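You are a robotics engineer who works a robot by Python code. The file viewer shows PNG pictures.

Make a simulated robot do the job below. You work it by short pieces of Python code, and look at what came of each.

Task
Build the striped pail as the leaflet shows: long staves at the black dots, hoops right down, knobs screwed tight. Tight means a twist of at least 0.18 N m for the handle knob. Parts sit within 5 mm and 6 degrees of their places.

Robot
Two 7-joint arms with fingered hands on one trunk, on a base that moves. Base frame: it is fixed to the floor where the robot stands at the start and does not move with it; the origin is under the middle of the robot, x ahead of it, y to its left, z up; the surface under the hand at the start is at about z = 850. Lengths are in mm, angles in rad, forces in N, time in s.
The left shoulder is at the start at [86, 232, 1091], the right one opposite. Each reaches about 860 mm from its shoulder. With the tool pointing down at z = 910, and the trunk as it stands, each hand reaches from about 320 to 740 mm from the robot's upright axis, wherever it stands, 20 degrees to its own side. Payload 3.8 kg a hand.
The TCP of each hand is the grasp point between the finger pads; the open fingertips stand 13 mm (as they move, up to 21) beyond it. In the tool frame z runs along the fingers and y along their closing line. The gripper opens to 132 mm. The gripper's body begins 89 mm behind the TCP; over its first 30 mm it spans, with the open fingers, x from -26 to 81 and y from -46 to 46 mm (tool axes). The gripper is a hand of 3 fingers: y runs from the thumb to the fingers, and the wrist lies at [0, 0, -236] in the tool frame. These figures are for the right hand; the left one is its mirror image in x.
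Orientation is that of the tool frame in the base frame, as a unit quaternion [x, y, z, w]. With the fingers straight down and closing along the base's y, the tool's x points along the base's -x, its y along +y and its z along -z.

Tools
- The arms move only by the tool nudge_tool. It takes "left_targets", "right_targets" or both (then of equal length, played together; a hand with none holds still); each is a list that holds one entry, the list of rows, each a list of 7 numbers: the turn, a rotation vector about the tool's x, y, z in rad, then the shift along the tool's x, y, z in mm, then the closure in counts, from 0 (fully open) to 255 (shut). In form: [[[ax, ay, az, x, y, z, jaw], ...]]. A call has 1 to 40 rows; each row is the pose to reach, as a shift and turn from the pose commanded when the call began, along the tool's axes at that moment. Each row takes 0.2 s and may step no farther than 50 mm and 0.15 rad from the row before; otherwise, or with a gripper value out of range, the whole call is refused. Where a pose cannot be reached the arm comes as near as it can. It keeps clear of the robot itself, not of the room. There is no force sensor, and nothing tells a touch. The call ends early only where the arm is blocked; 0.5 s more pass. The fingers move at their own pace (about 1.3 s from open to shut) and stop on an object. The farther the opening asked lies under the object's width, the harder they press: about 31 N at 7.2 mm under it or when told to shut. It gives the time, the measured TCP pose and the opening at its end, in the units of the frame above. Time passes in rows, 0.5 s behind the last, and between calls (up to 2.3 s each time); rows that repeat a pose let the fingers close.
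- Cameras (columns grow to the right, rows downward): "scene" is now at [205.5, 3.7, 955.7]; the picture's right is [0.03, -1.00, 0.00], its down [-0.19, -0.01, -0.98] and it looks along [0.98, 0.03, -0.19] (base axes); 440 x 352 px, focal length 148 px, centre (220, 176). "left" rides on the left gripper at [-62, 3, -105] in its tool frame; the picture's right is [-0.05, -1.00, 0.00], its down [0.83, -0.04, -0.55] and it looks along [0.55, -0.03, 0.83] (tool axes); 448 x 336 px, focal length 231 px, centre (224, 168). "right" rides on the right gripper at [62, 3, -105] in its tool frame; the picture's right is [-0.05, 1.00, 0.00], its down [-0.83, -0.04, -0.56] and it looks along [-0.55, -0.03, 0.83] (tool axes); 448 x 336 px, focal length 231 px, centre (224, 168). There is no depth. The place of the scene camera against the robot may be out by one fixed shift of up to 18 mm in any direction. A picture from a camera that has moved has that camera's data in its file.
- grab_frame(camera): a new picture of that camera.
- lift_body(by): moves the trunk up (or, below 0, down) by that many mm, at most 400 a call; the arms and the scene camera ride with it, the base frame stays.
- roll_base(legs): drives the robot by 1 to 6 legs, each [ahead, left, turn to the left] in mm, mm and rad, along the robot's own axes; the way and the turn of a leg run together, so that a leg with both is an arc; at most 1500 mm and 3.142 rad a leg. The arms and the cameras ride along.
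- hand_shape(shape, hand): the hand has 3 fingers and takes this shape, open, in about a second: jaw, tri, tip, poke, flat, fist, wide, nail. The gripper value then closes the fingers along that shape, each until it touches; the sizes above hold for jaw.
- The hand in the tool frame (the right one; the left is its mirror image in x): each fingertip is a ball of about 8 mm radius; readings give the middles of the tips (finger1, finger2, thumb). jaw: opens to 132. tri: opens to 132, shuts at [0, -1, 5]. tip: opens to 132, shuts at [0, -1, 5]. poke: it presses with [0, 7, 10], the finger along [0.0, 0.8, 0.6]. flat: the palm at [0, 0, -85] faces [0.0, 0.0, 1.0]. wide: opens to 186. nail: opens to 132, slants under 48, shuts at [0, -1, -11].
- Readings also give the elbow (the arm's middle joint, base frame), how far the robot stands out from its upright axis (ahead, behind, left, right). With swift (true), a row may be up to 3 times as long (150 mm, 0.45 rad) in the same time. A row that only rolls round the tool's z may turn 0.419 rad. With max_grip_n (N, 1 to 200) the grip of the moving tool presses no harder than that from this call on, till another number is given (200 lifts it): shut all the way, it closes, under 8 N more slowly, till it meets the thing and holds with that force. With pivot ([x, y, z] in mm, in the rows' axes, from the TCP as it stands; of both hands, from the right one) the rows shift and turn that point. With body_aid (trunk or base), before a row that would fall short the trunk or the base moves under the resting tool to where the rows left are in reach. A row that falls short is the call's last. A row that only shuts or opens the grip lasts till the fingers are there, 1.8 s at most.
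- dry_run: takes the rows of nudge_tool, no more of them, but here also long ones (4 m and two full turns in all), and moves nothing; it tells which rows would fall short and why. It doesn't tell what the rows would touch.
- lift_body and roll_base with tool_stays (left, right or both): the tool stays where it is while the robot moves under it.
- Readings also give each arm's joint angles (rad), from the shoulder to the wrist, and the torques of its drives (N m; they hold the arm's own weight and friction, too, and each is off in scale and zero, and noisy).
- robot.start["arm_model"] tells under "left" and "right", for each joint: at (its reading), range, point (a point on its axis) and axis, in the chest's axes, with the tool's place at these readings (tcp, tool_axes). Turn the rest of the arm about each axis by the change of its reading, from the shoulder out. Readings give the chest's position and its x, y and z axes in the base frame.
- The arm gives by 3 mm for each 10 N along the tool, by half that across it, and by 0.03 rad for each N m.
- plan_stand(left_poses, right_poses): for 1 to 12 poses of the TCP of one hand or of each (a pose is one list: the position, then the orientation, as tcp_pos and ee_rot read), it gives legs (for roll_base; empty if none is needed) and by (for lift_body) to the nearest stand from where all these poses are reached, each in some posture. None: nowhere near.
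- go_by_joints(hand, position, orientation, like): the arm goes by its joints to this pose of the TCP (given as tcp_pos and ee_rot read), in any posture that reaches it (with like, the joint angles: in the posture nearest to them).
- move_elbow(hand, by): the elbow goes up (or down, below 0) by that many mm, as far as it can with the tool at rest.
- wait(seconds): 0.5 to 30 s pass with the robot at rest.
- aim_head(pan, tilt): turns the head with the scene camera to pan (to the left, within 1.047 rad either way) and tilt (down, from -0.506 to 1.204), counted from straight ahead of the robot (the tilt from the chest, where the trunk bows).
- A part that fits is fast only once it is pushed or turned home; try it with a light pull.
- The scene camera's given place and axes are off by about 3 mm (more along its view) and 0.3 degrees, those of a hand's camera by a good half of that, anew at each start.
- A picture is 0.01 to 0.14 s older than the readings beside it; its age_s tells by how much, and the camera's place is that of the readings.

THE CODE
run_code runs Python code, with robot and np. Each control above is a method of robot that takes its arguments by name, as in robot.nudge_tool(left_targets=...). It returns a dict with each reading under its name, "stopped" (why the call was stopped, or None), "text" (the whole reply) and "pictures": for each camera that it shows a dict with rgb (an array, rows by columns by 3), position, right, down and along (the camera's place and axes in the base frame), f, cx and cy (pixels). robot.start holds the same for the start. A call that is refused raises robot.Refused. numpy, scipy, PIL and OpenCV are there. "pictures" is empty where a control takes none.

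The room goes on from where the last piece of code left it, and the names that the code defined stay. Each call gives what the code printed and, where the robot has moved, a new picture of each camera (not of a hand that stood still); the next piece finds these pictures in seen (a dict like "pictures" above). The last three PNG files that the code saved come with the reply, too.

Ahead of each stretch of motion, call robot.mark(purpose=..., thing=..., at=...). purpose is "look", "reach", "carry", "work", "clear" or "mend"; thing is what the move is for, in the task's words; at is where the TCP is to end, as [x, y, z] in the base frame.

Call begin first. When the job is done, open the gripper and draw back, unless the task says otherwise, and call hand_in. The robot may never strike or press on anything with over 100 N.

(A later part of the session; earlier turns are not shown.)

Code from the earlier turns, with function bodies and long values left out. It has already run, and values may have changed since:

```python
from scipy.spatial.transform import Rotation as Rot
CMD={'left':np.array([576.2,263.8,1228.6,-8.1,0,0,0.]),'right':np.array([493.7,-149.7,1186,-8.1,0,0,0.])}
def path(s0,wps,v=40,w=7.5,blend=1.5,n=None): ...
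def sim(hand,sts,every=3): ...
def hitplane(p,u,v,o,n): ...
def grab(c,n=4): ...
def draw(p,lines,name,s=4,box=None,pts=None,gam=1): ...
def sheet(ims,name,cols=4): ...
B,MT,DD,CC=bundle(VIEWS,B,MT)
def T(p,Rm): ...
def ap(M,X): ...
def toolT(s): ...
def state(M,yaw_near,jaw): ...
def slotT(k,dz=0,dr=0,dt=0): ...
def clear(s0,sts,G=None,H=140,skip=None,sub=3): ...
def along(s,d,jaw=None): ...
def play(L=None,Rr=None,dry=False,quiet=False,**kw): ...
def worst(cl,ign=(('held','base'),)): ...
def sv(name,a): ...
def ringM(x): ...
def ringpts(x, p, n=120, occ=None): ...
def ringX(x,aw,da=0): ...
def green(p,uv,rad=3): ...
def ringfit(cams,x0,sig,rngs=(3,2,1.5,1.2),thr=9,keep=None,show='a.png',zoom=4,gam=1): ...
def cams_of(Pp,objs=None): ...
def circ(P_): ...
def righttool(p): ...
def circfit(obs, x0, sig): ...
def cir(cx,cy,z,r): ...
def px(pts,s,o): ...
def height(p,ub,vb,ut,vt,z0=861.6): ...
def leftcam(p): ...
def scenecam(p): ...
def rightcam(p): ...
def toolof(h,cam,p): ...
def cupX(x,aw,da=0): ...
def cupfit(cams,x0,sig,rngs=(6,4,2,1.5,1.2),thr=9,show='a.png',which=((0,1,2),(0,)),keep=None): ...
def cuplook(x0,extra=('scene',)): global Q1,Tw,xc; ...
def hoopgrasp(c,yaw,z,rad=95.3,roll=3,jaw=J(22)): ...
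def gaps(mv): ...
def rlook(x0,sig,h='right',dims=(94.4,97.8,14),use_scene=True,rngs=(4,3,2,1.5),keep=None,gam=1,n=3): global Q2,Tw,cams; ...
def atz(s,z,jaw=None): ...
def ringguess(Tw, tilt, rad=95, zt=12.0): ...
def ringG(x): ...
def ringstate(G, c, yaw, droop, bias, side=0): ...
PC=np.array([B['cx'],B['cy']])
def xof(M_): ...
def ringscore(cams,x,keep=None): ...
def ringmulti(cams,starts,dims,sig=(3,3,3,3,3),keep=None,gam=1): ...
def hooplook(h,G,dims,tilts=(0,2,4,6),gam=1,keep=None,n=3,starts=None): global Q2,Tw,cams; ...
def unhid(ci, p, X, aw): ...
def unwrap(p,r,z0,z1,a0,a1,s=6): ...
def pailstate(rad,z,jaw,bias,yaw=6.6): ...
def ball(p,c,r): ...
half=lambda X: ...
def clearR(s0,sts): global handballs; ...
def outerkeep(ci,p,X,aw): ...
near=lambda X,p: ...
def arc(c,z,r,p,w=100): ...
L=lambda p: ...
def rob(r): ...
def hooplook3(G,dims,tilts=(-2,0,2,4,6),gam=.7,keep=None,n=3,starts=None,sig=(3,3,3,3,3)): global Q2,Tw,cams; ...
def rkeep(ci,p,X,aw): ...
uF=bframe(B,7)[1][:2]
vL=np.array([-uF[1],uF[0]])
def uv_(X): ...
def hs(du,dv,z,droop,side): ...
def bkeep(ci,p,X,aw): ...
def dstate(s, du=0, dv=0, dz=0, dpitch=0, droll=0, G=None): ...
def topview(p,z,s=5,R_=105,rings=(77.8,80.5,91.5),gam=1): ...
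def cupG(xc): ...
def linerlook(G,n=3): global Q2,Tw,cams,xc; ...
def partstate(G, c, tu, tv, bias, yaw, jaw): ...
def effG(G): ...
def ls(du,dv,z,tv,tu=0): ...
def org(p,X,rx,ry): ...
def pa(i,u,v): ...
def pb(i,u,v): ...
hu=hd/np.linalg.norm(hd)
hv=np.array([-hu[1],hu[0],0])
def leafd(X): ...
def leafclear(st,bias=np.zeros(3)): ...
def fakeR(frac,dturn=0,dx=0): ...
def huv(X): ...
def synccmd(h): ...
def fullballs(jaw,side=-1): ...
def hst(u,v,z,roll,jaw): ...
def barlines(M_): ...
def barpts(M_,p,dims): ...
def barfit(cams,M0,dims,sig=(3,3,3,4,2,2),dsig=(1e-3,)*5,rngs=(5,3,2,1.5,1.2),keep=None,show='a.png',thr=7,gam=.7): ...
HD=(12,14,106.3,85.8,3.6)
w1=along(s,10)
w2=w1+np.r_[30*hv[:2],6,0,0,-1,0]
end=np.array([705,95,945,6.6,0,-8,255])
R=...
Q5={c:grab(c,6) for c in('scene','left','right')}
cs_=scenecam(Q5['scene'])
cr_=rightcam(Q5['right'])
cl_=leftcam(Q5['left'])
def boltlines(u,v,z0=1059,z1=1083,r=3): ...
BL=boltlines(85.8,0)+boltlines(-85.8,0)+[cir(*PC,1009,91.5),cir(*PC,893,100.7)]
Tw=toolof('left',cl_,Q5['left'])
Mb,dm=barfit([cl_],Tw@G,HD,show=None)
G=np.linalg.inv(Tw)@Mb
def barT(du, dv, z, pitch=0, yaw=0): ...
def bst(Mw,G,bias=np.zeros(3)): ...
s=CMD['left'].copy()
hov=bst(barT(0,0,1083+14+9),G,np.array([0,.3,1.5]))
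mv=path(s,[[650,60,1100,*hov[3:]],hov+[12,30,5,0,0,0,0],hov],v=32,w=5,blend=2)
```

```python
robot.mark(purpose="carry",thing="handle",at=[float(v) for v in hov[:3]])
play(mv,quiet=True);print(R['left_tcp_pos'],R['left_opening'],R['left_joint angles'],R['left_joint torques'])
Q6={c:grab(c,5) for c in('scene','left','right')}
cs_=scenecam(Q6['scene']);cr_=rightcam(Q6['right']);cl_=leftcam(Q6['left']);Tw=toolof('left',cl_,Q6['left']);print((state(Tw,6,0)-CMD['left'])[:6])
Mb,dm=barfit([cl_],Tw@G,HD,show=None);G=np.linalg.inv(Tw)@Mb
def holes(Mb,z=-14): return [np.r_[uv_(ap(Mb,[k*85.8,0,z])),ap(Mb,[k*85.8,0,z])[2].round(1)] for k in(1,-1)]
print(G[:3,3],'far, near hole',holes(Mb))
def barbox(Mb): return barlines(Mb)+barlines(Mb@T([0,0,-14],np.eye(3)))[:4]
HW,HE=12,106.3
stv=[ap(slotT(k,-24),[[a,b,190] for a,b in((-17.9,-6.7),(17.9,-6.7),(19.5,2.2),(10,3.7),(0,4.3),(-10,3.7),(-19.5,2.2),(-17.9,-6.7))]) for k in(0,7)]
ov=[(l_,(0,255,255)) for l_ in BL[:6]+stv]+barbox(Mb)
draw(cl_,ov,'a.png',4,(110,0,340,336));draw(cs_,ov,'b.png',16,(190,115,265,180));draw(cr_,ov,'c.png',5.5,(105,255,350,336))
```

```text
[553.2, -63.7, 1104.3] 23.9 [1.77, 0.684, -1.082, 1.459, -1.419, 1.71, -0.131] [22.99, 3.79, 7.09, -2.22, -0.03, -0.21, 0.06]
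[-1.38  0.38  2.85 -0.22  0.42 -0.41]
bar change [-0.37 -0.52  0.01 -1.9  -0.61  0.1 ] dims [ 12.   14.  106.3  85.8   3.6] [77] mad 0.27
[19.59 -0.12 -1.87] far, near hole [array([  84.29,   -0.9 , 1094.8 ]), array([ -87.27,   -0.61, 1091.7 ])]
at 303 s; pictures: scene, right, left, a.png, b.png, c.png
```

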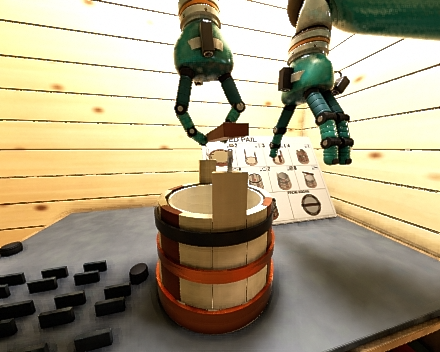

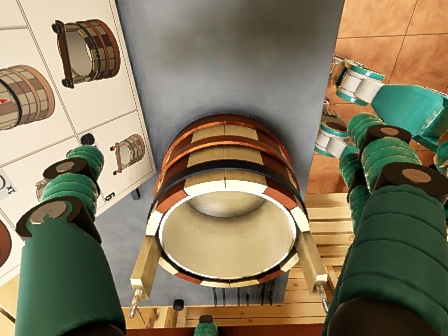

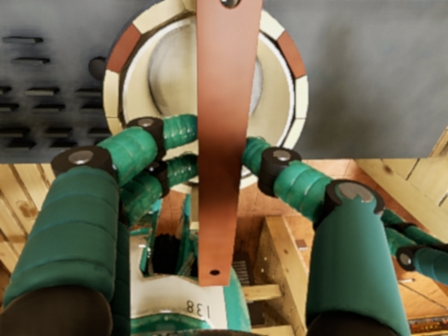

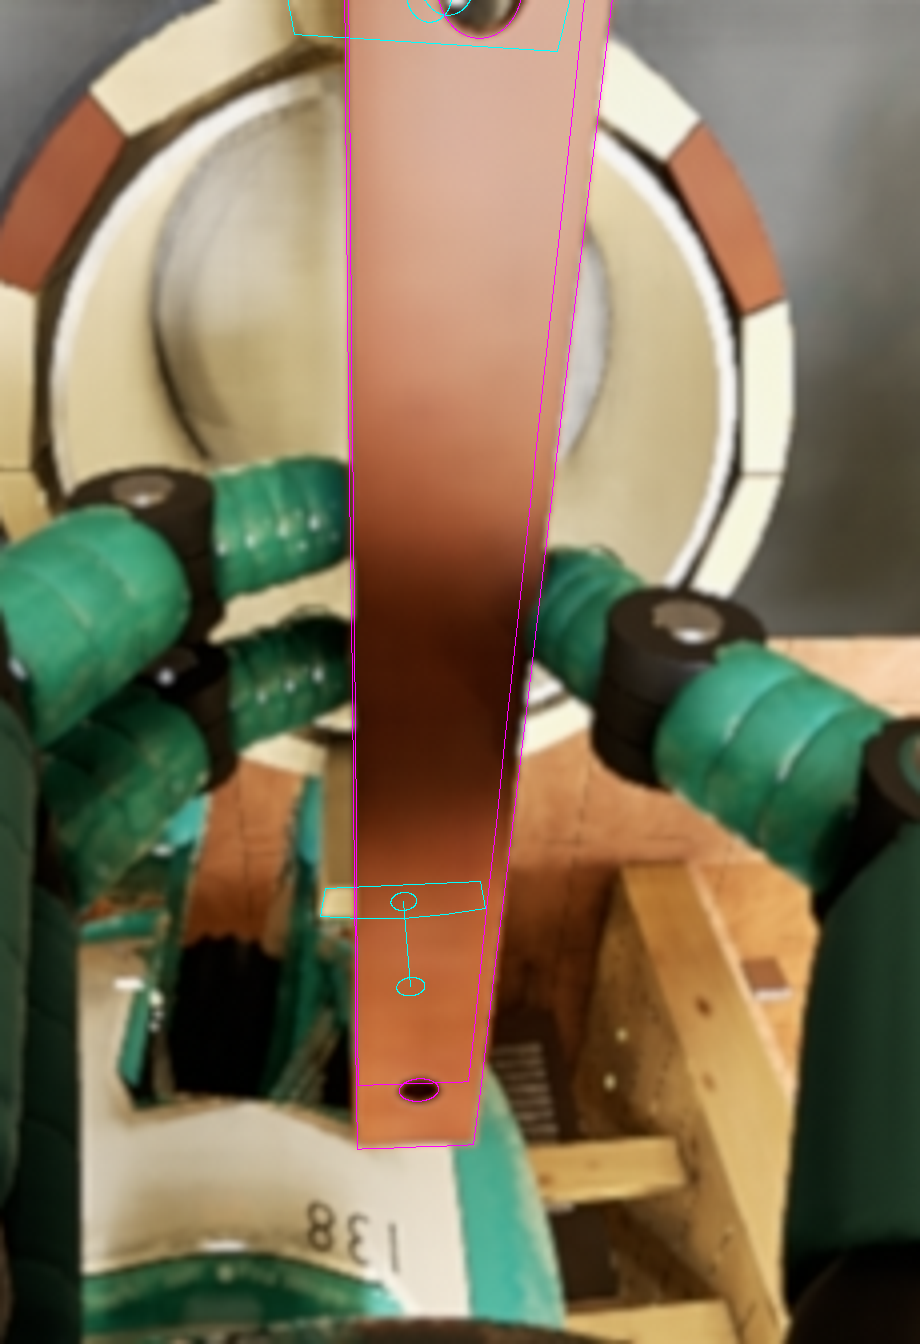

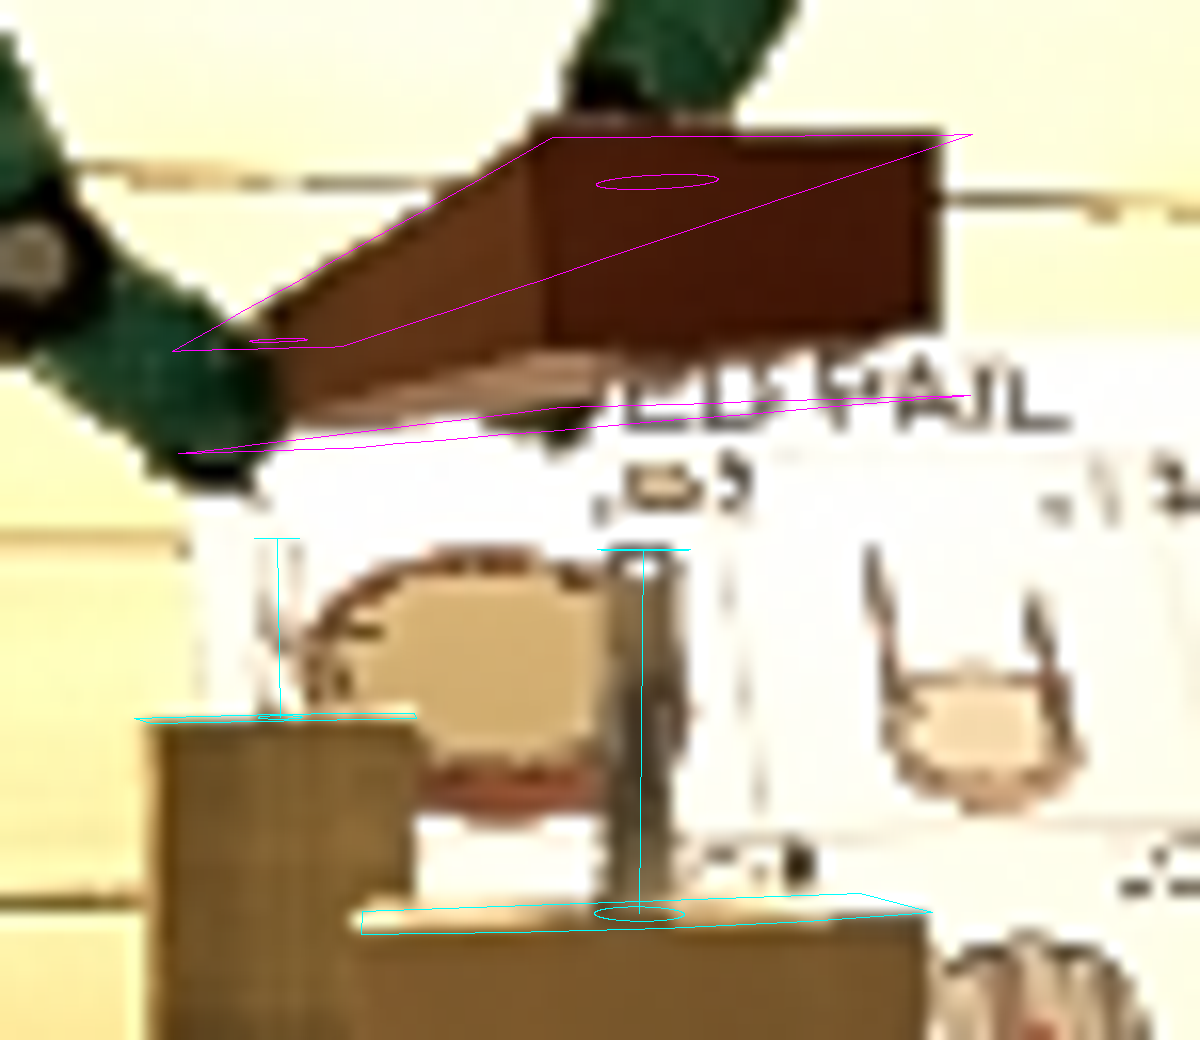

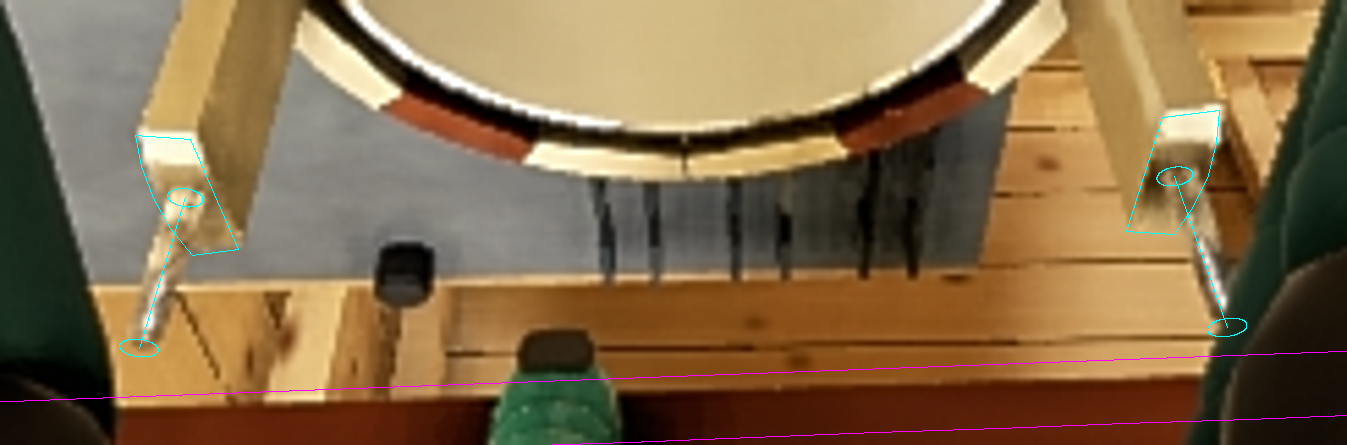

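```python
HD=(11.9,12,106.3,85.8,3.6)
def rimloc(p,sig=(1.5,1.5,1.5,.15,.15,.15),show=None):
    # place the hand camera against the pail: black hoop's and staves' rim, joints between dark and light tops, long staves' tops
    return p
def barlook(G,n=4,zoom=True):
    global Q6,Tw,cs_,cl_,cr_,Mb
    Q6={c:grab(c,n) for c in('scene','left','right')}
    cs_=scenecam(Q6['scene']);cr_=rightcam(Q6['right']);cl_=leftcam(Q6['left']);Tw=toolof('left',cl_,Q6['left']);print('tool seen - cmd',(state(Tw,6,0)-CMD['left'])[:6])
    M1,dm=barfit([cl_],Tw@G,HD,show=None,rngs=(3,2,1.5,1.2));print('hand cam only',holes(M1,-12))
    Mb,dm=barfit([cl_,cs_],M1,HD,show=None,rngs=(2.5,2,1.5,1.2),keep=lambda ci,p,X,P_:(P_[:,0]<-20)|(ci==0));G=np.linalg.inv(Tw)@Mb
    print('both',holes(Mb,-12),'roll,pitch,yaw',np.degrees(Rot.from_matrix(Mb[:3,:3]).as_euler('xyz')).round(2),'in tool',G[:3,3])
    ov=[(l_,(0,255,255)) for l_ in BL[:6]+stv];box=lambda M_:barlines(M_)+barlines(M_@T([0,0,-12],np.eye(3)))
    sheet([draw(cl_,ov+box(M1),None,9,(172,0,272,36),gam=.8),draw(cl_,ov+box(M1),None,9,(172,205,272,300),gam=.8)],'a.png',1)
    draw(cs_,ov+box(Mb),'b.png',16,(190,122,265,185))
    return G
G=barlook(G)
```

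```text
tool seen - cmd [-1.38  0.38  2.85 -0.22  0.42 -0.41]
bar change [ 0.03  0.06  0.45 -1.06 -0.26  0.05] dims [ 11.9  12.  106.3  85.8   3.6] [75] mad 0.22
hand cam only [array([  84.33,   -0.88, 1097.6 ]), array([ -87.22,   -0.76, 1093.7 ])]
bar change [ 0.06  0.07 -0.02 -2.28  0.12 -0.02] dims [ 11.9  12.  106.3  85.8   3.6] [75, 51] mad 0.4
both [array([  84.36,   -1.34, 1097.5 ]), array([ -87.19,   -1.11, 1093.9 ])] roll,pitch,yaw [-5.66 -1.18  6.49] in tool [19.5  -0.02 -2.31]
at 303 s; pictures: a.png, b.png
```

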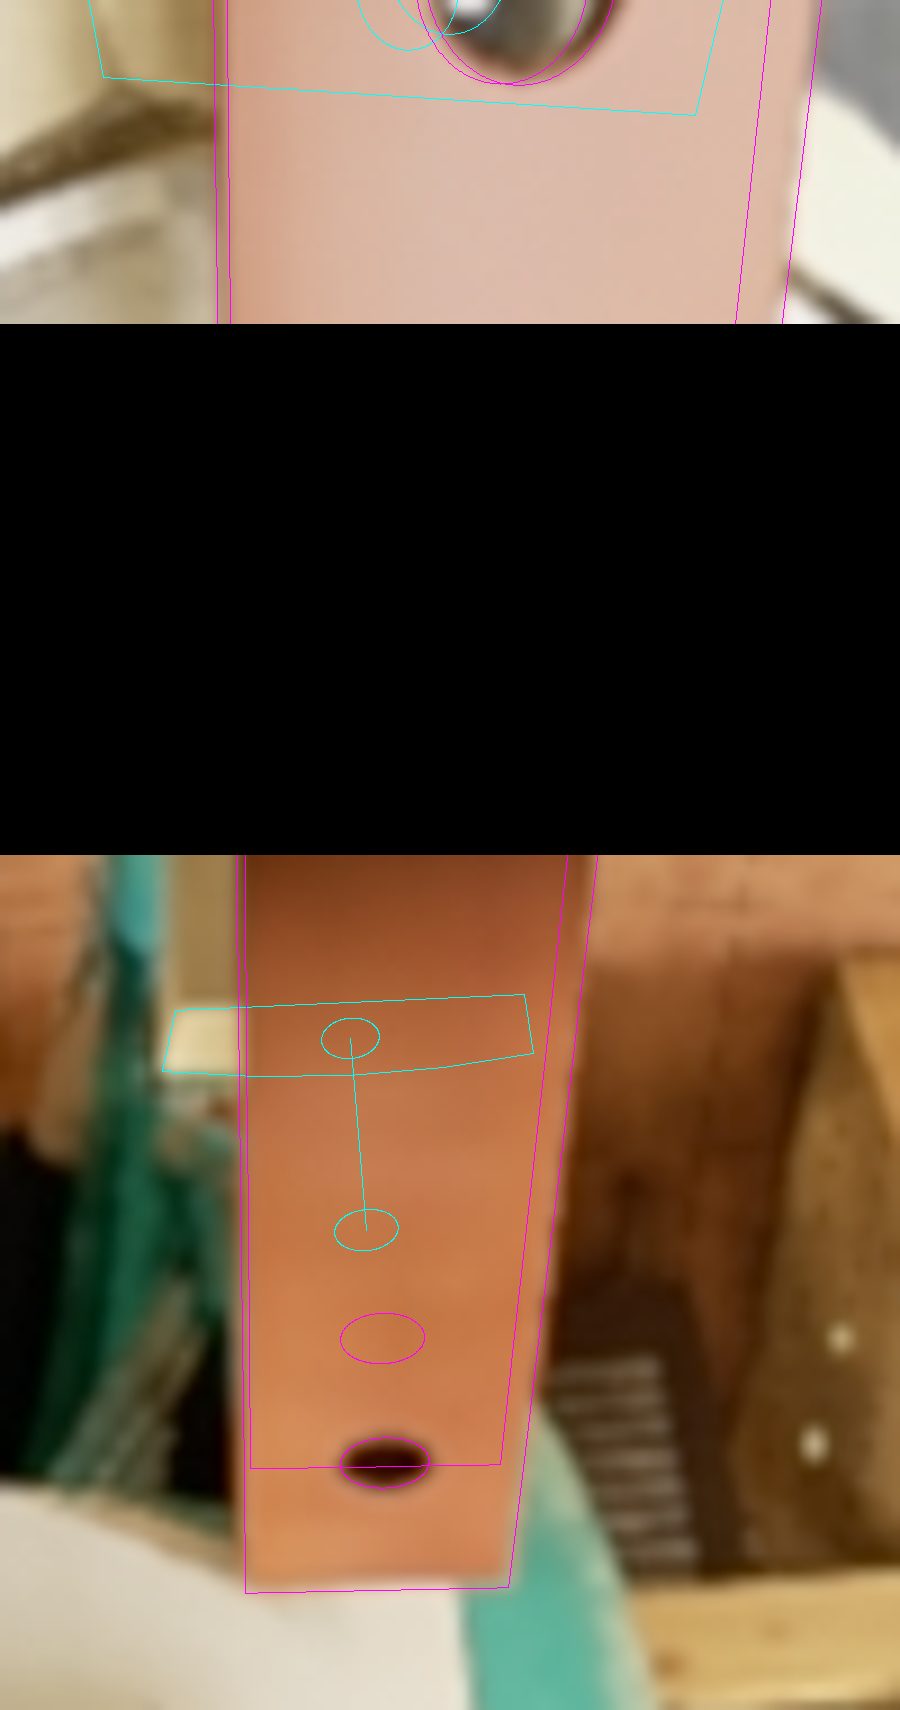

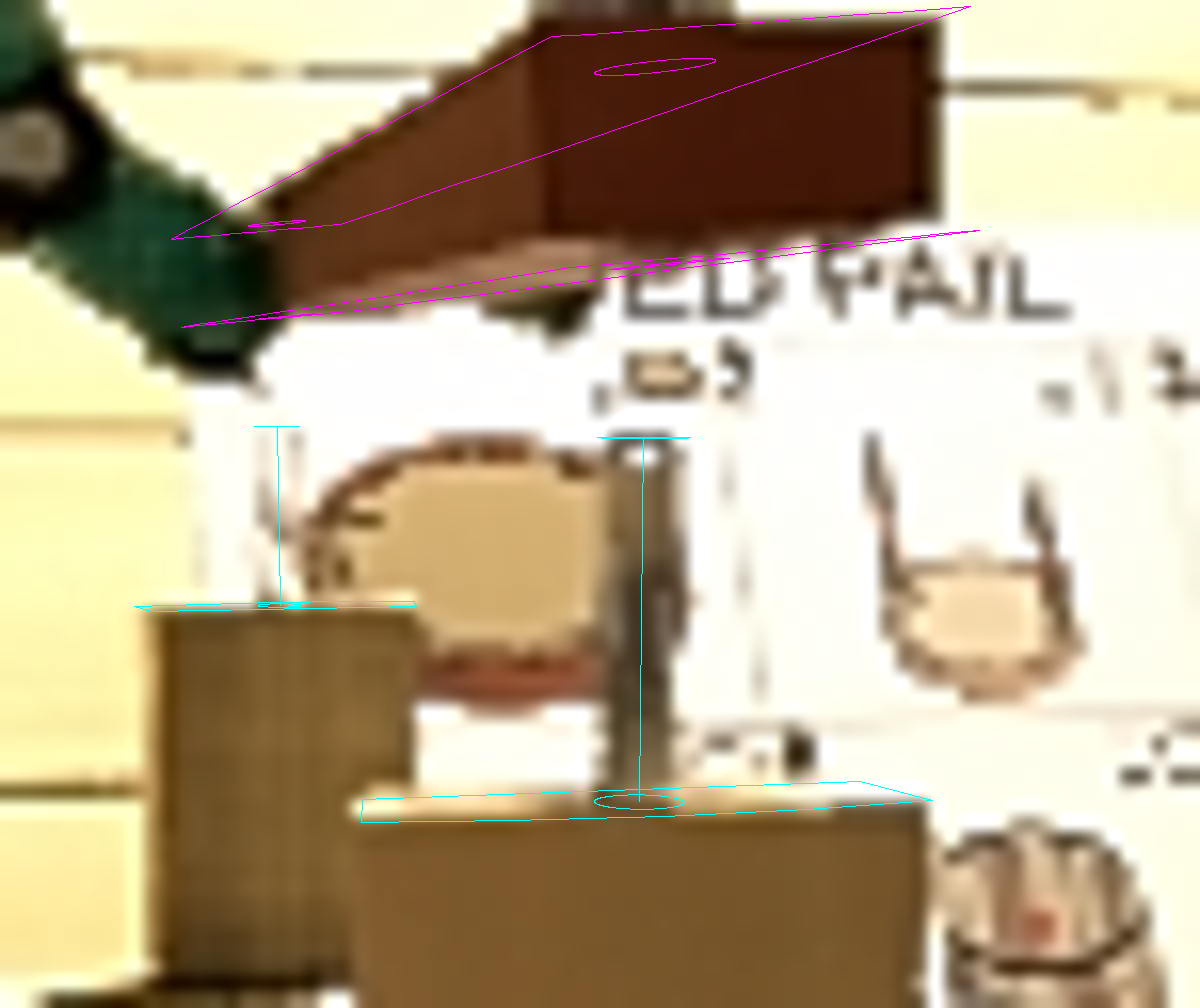

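```python
u3=np.r_[uF,0];v3=np.r_[vL,0];P3=np.r_[PC,0]
def uvz(X): return np.r_[uv_(X),round(X[2],2)]
def onu(p,u,v,uu): return uvz(hitplane(p,u,v,P3+uu*u3,u3))
for nm,a,b in(('tl',533,12),('tr',940,18),('br',940,220),('bl',548,238)): print(nm,onu(cs_,190+a/16,122+b/16,-107.7))
for nm,a,b,uu in(('near bolt tip',642,436,-86.3),('near bolt foot',640,790,-86.3),('far bolt',281,440,85.8),('near stave L',355,820,-89),('near stave R',927,805,-89),('far stave L',152,614,80.5),('far stave R',415,612,80.5)): print(nm,onu(cs_,190+a/16,122+b/16,uu))
draw(cs_,[],'a.png',30,(218,118,256,142),gam=.55)
```

```text
tl [-107.7    13.01 1105.51]
tr [-107.7   -10.19 1106.01]
br [-107.7   -10.61 1095.2 ]
bl [-107.7    12.12 1093.87]
near bolt tip [ -86.3     0.27 1083.11]
near bolt foot [ -86.3     0.11 1059.88]
far bolt [  85.8    -0.5  1081.24]
near stave L [ -89.     19.85 1059.05]
near stave R [ -89.    -19.27 1058.59]
far stave L [  80.5    17.86 1058.57]
far stave R [  80.5   -17.75 1058.19]
at 303 s; pictures: a.png
```

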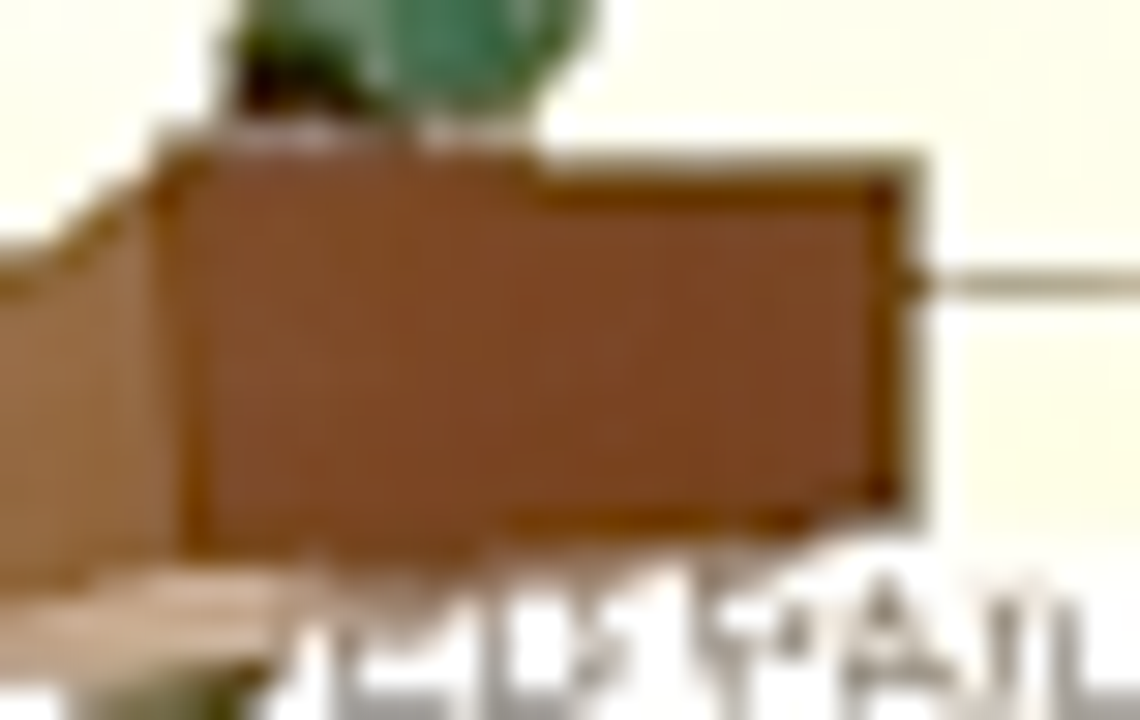

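```python
HD=(11.9,11.7,105,85.8,3.6)
Mnow=barT(-1.45,-.15,1107.2,-1.2,0)@T([0,0,0],Rot.from_euler('x',-2.6,degrees=True));print(holes(Mnow,-11.7))
Ge=np.linalg.inv(toolT(CMD['left']))@Mnow;G=np.linalg.inv(Tw)@Mnow
mv=np.array([bst(barT(-.5,0,1103,0)@T([0,0,0],Rot.from_euler('x',-1,degrees=True)),Ge),bst(barT(-.1,-.1,1099.2,1.2),Ge)]);print(mv)
robot.mark(purpose="carry",thing="handle",at=[float(v) for v in mv[-1,:3]])
play(mv,quiet=True);print(R['left_tcp_pos'],R['left_joint torques'])
def barlook(G,n=4):
    global Q6,Tw,cs_,cl_,cr_,Mb
    Q6={c:grab(c,n) for c in('scene','left','right')}
    cs_=scenecam(Q6['scene']);cr_=rightcam(Q6['right']);cl_=leftcam(Q6['left']);Tw=toolof('left',cl_,Q6['left']);print('tool seen - cmd',(state(Tw,6,0)-CMD['left'])[:6])
    Mb,dm=barfit([cl_],Tw@G,HD,show=None,rngs=(3,2,1.5,1.2),sig=(2,2,2,.3,2,2),keep=lambda ci,p,X,P_:P_[:,2]==0);G=np.linalg.inv(Tw)@Mb
    print('far, near hole',holes(Mb,-11.7),'roll,pitch,yaw',np.degrees(Rot.from_matrix(Mb[:3,:3]).as_euler('xyz')).round(2),'in tool',G[:3,3])
    ov=[(l_,(0,255,255)) for l_ in BL[:6]+stv];box=lambda M_:barlines(M_)+barlines(M_@T([0,0,-11.7],np.eye(3)))
    sheet([draw(cl_,ov+box(Mb),None,9,(172,0,272,46),gam=.8),draw(cl_,[],None,9,(172,0,272,46),gam=.8),draw(cl_,ov+box(Mb),None,7,(172,228,272,295),gam=.8)],'a.png',1)
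    draw(cs_,ov+box(Mb),'b.png',16,(190,128,265,185));draw(cr_,ov+box(Mb),'c.png',5.5,(105,255,350,336))
    return G
HW,HE=11.9,105
G=barlook(G)
```

```text
[array([  84.58,   -0.68, 1097.3 ]), array([ -86.99,   -0.68, 1093.7 ])]
[[ 556.09  -62.89 1098.03    6.72   -1.06   -4.17  255.  ]
 [ 556.38  -62.87 1093.79    6.74   -2.26   -3.16  255.  ]]
[554.1, -62.5, 1095.4] [23.89, 3.85, 6.65, -2.46, -0.07, -0.19, 0.04]
tool seen - cmd [ 0.5   0.57  2.79 -0.31  0.47 -0.26]
bar change [-0.29  0.01  0.45  0.   -0.   -0.09] dims [ 11.9  11.7 105.   85.8   3.6] [77] mad 0.19
far, near hole [array([  86.93,   -0.18, 1086.1 ]), array([ -84.62,    0.31, 1089.5 ])] roll,pitch,yaw [0.17 1.14 6.4 ] in tool [19.6  -0.1  -2.31]
at 304 s; pictures: scene, left, a.png, b.png, c.png
```

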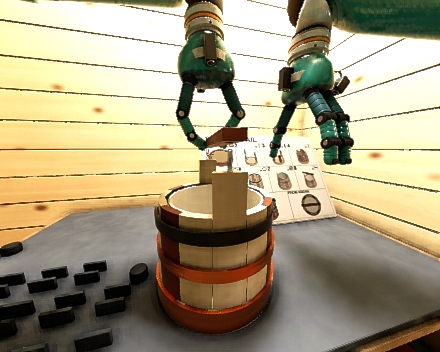

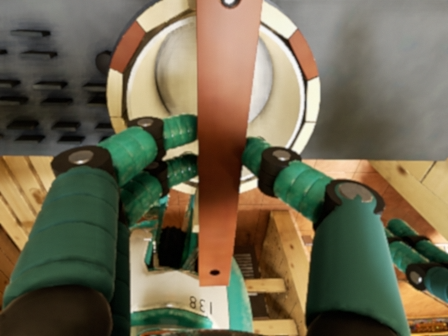

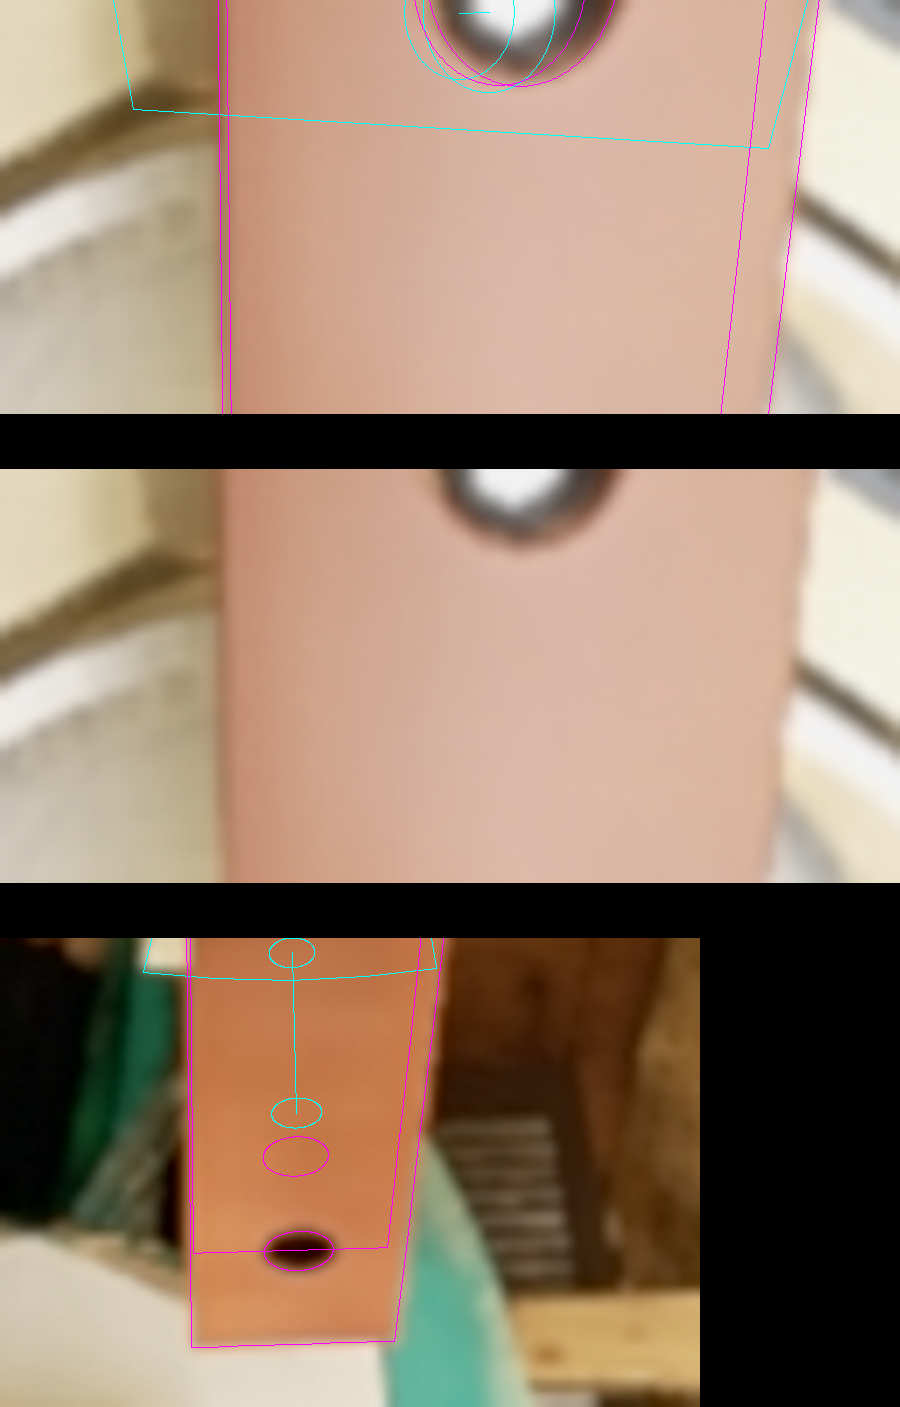

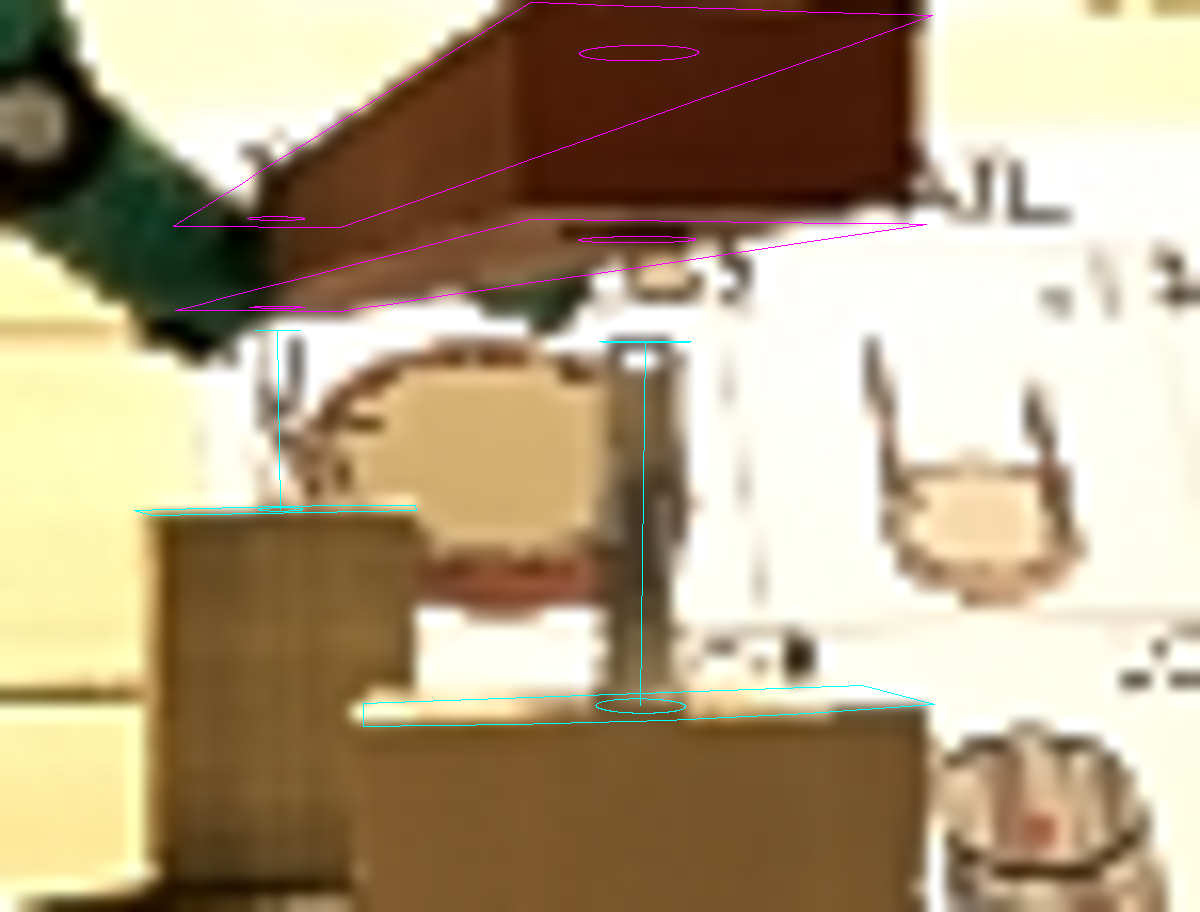

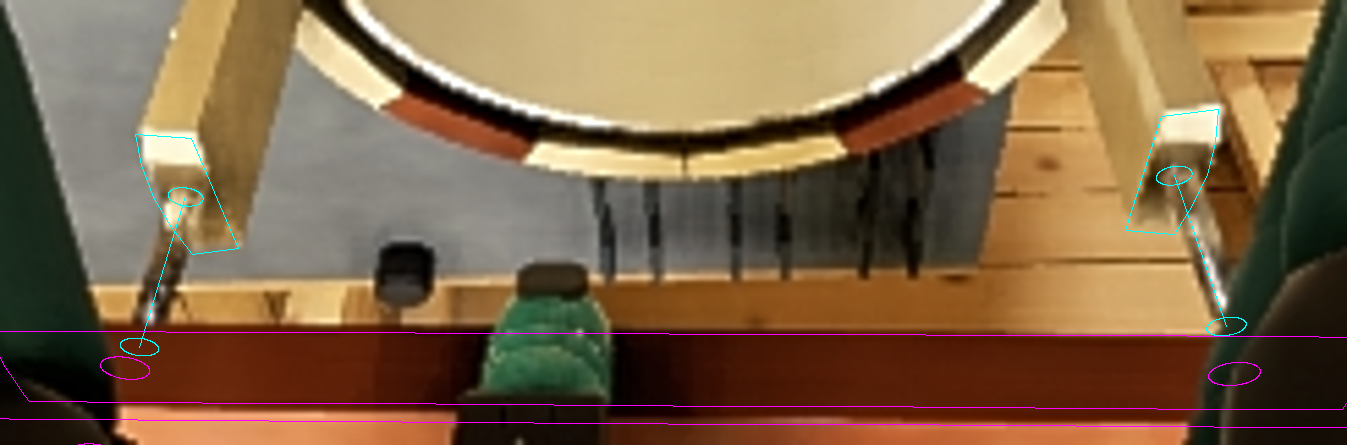

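```python
def about(s,pivot,dyaw=0,dpitch=0,d=(0,0,0)):
    # turn the tool about a world point: dyaw about z, dpitch (far end down) about the left axis; then shift (u,v,z)
    Rr=Rot.from_euler('z',dyaw,degrees=True)*Rot.from_rotvec(np.radians(dpitch)*v3);M_=toolT(s);M2=T(pivot+Rr.apply(M_[:3,3]-pivot)+d[0]*u3+d[1]*v3+[0,0,d[2]],Rr.as_matrix()@M_[:3,:3]);return state(M2,s[3],s[6])
s=CMD['left'].copy();farb=P3+85.8*u3+[0,0,1083]
mv=np.array([about(s,farb,.15,0,(-.1,0,-3)),about(s,farb,.35,.2,(-.2,0,-5.8))])
robot.mark(purpose="carry",thing="handle",at=[float(v) for v in mv[-1,:3]])
play(mv,quiet=True);print(R['left_tcp_pos'],R['left_joint torques'])
G=barlook(G)
```

```text
[555.6, -63.9, 1089.0] [23.95, 3.9, 6.77, -2.9, 0.0, -0.12, 0.02]
tool seen - cmd [ 1.1  -1.76  3.03 -0.07  0.8  -0.27]
bar change [ 0.04 -0.01  0.01  0.    0.01  0.04] dims [ 11.9  11.7 105.   85.8   3.6] [79] mad 0.21
far, near hole [array([  87.16,   -2.23, 1080.9 ]), array([ -84.4 ,   -3.63, 1084.  ])] roll,pitch,yaw [0.16 1.03 7.04] in tool [19.56 -0.11 -2.32]
at 305 s; pictures: scene, left, a.png, b.png, c.png
```

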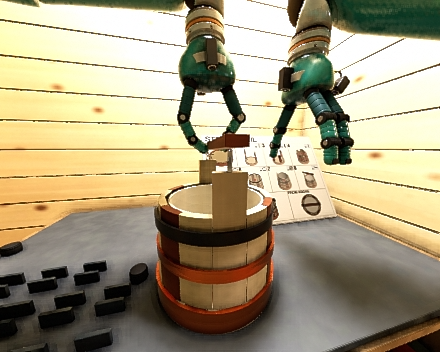

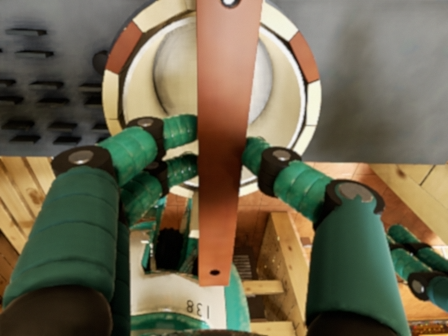

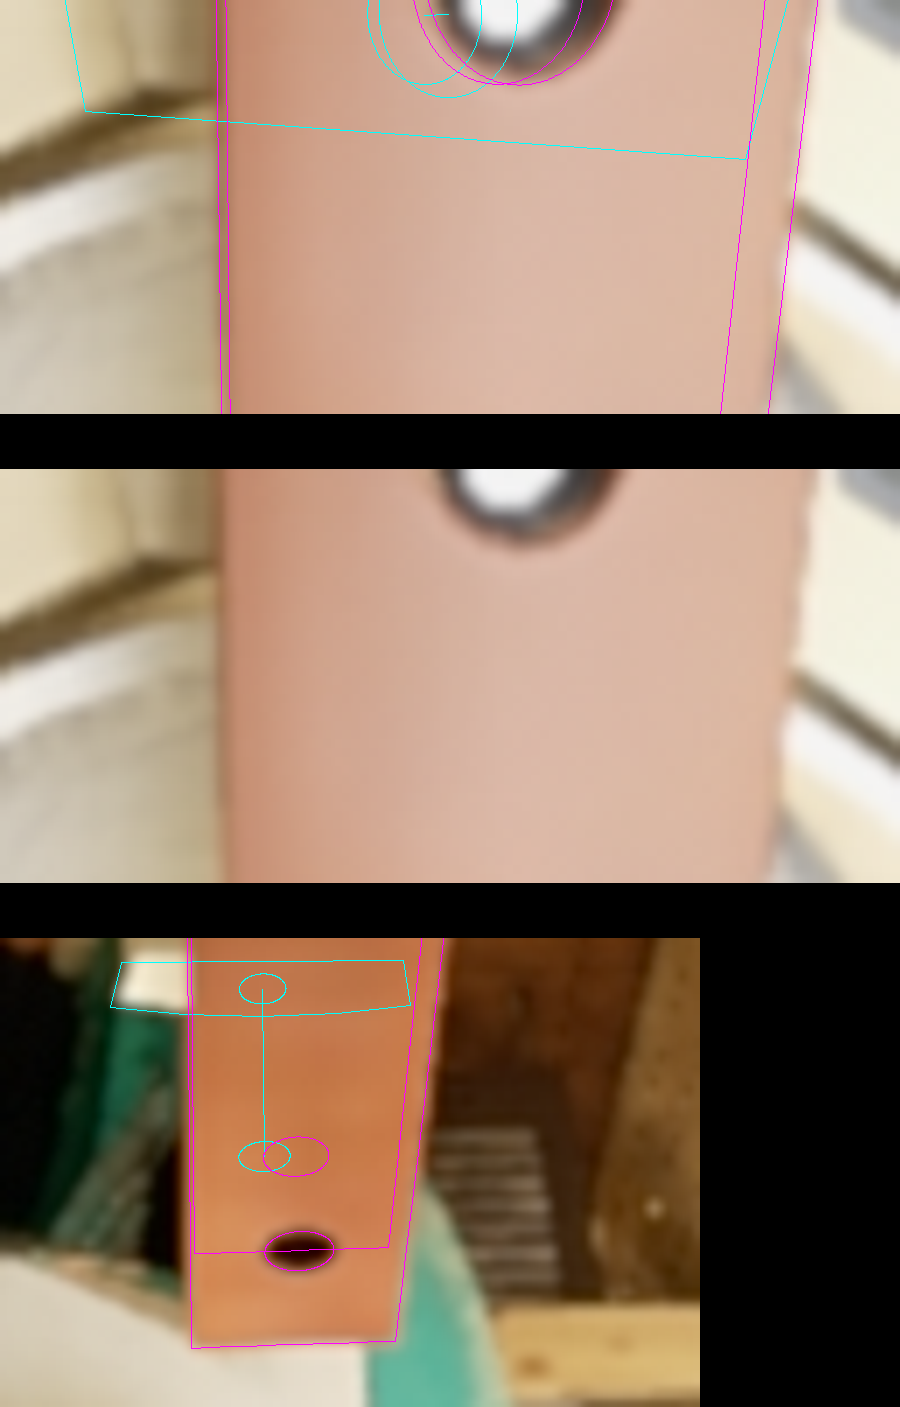

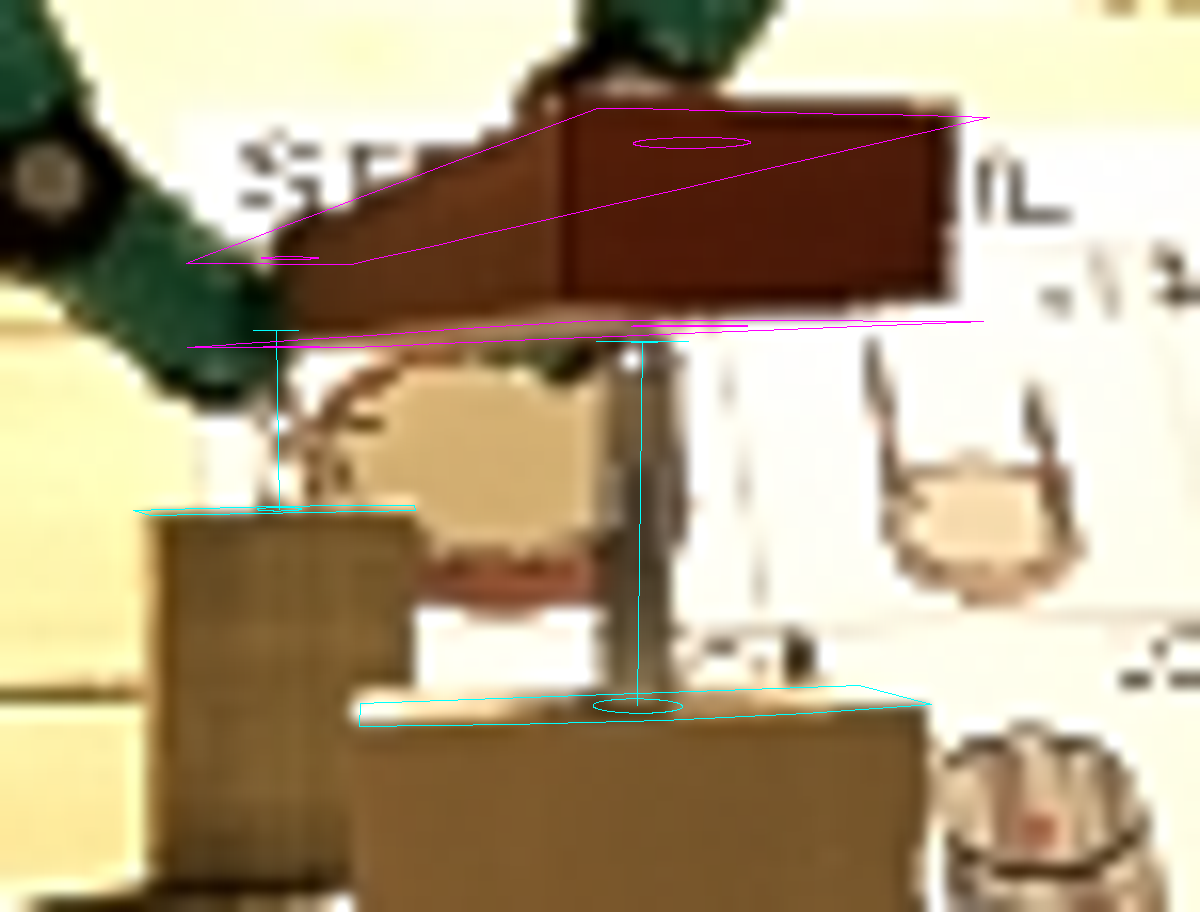

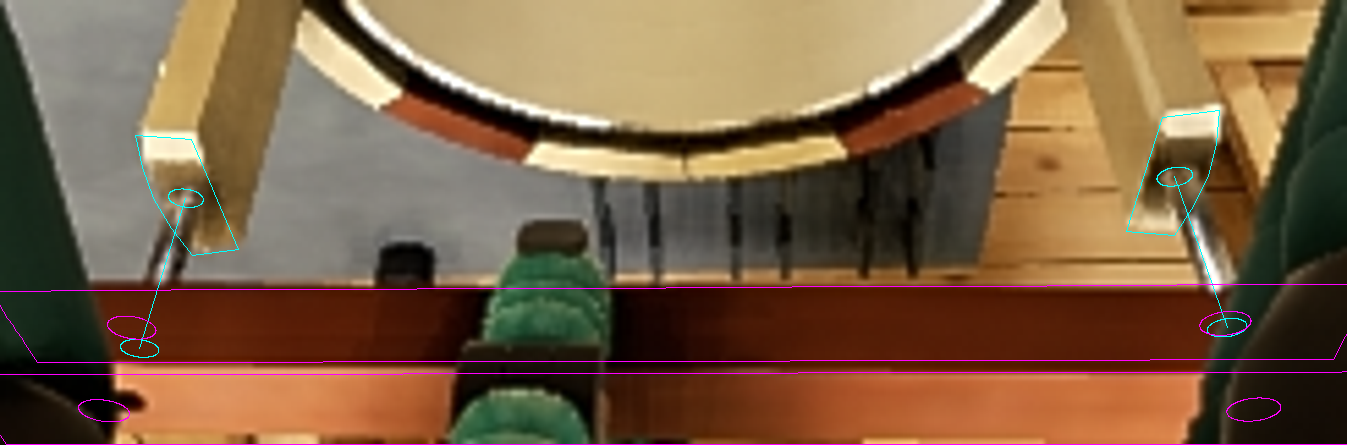

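```python
import inspect
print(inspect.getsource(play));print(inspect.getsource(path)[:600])
G=barlook(G,6)
draw(cs_,[],'c.png',16,(190,128,265,185),gam=.8)
```

```text
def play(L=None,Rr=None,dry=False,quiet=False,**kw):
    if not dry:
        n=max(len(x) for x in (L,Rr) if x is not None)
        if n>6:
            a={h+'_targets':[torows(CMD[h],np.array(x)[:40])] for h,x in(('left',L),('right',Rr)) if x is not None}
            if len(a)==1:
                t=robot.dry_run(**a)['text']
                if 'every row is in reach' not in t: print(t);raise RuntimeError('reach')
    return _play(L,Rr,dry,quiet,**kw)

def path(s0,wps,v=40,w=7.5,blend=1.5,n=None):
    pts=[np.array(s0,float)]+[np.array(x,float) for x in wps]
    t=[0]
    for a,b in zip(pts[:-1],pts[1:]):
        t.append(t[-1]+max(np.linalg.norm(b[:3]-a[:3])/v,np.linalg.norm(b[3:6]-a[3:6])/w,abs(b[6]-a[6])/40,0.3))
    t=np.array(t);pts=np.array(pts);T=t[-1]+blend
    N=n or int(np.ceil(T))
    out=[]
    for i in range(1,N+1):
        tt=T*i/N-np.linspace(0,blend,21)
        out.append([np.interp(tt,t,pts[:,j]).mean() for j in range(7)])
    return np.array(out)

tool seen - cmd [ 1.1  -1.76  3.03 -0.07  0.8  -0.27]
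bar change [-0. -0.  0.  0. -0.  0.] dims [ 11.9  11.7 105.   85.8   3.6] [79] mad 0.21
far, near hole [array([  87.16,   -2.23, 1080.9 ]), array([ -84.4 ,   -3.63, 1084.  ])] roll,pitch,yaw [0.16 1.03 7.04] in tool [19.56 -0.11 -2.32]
at 305 s; pictures: a.png, b.png, c.png
```

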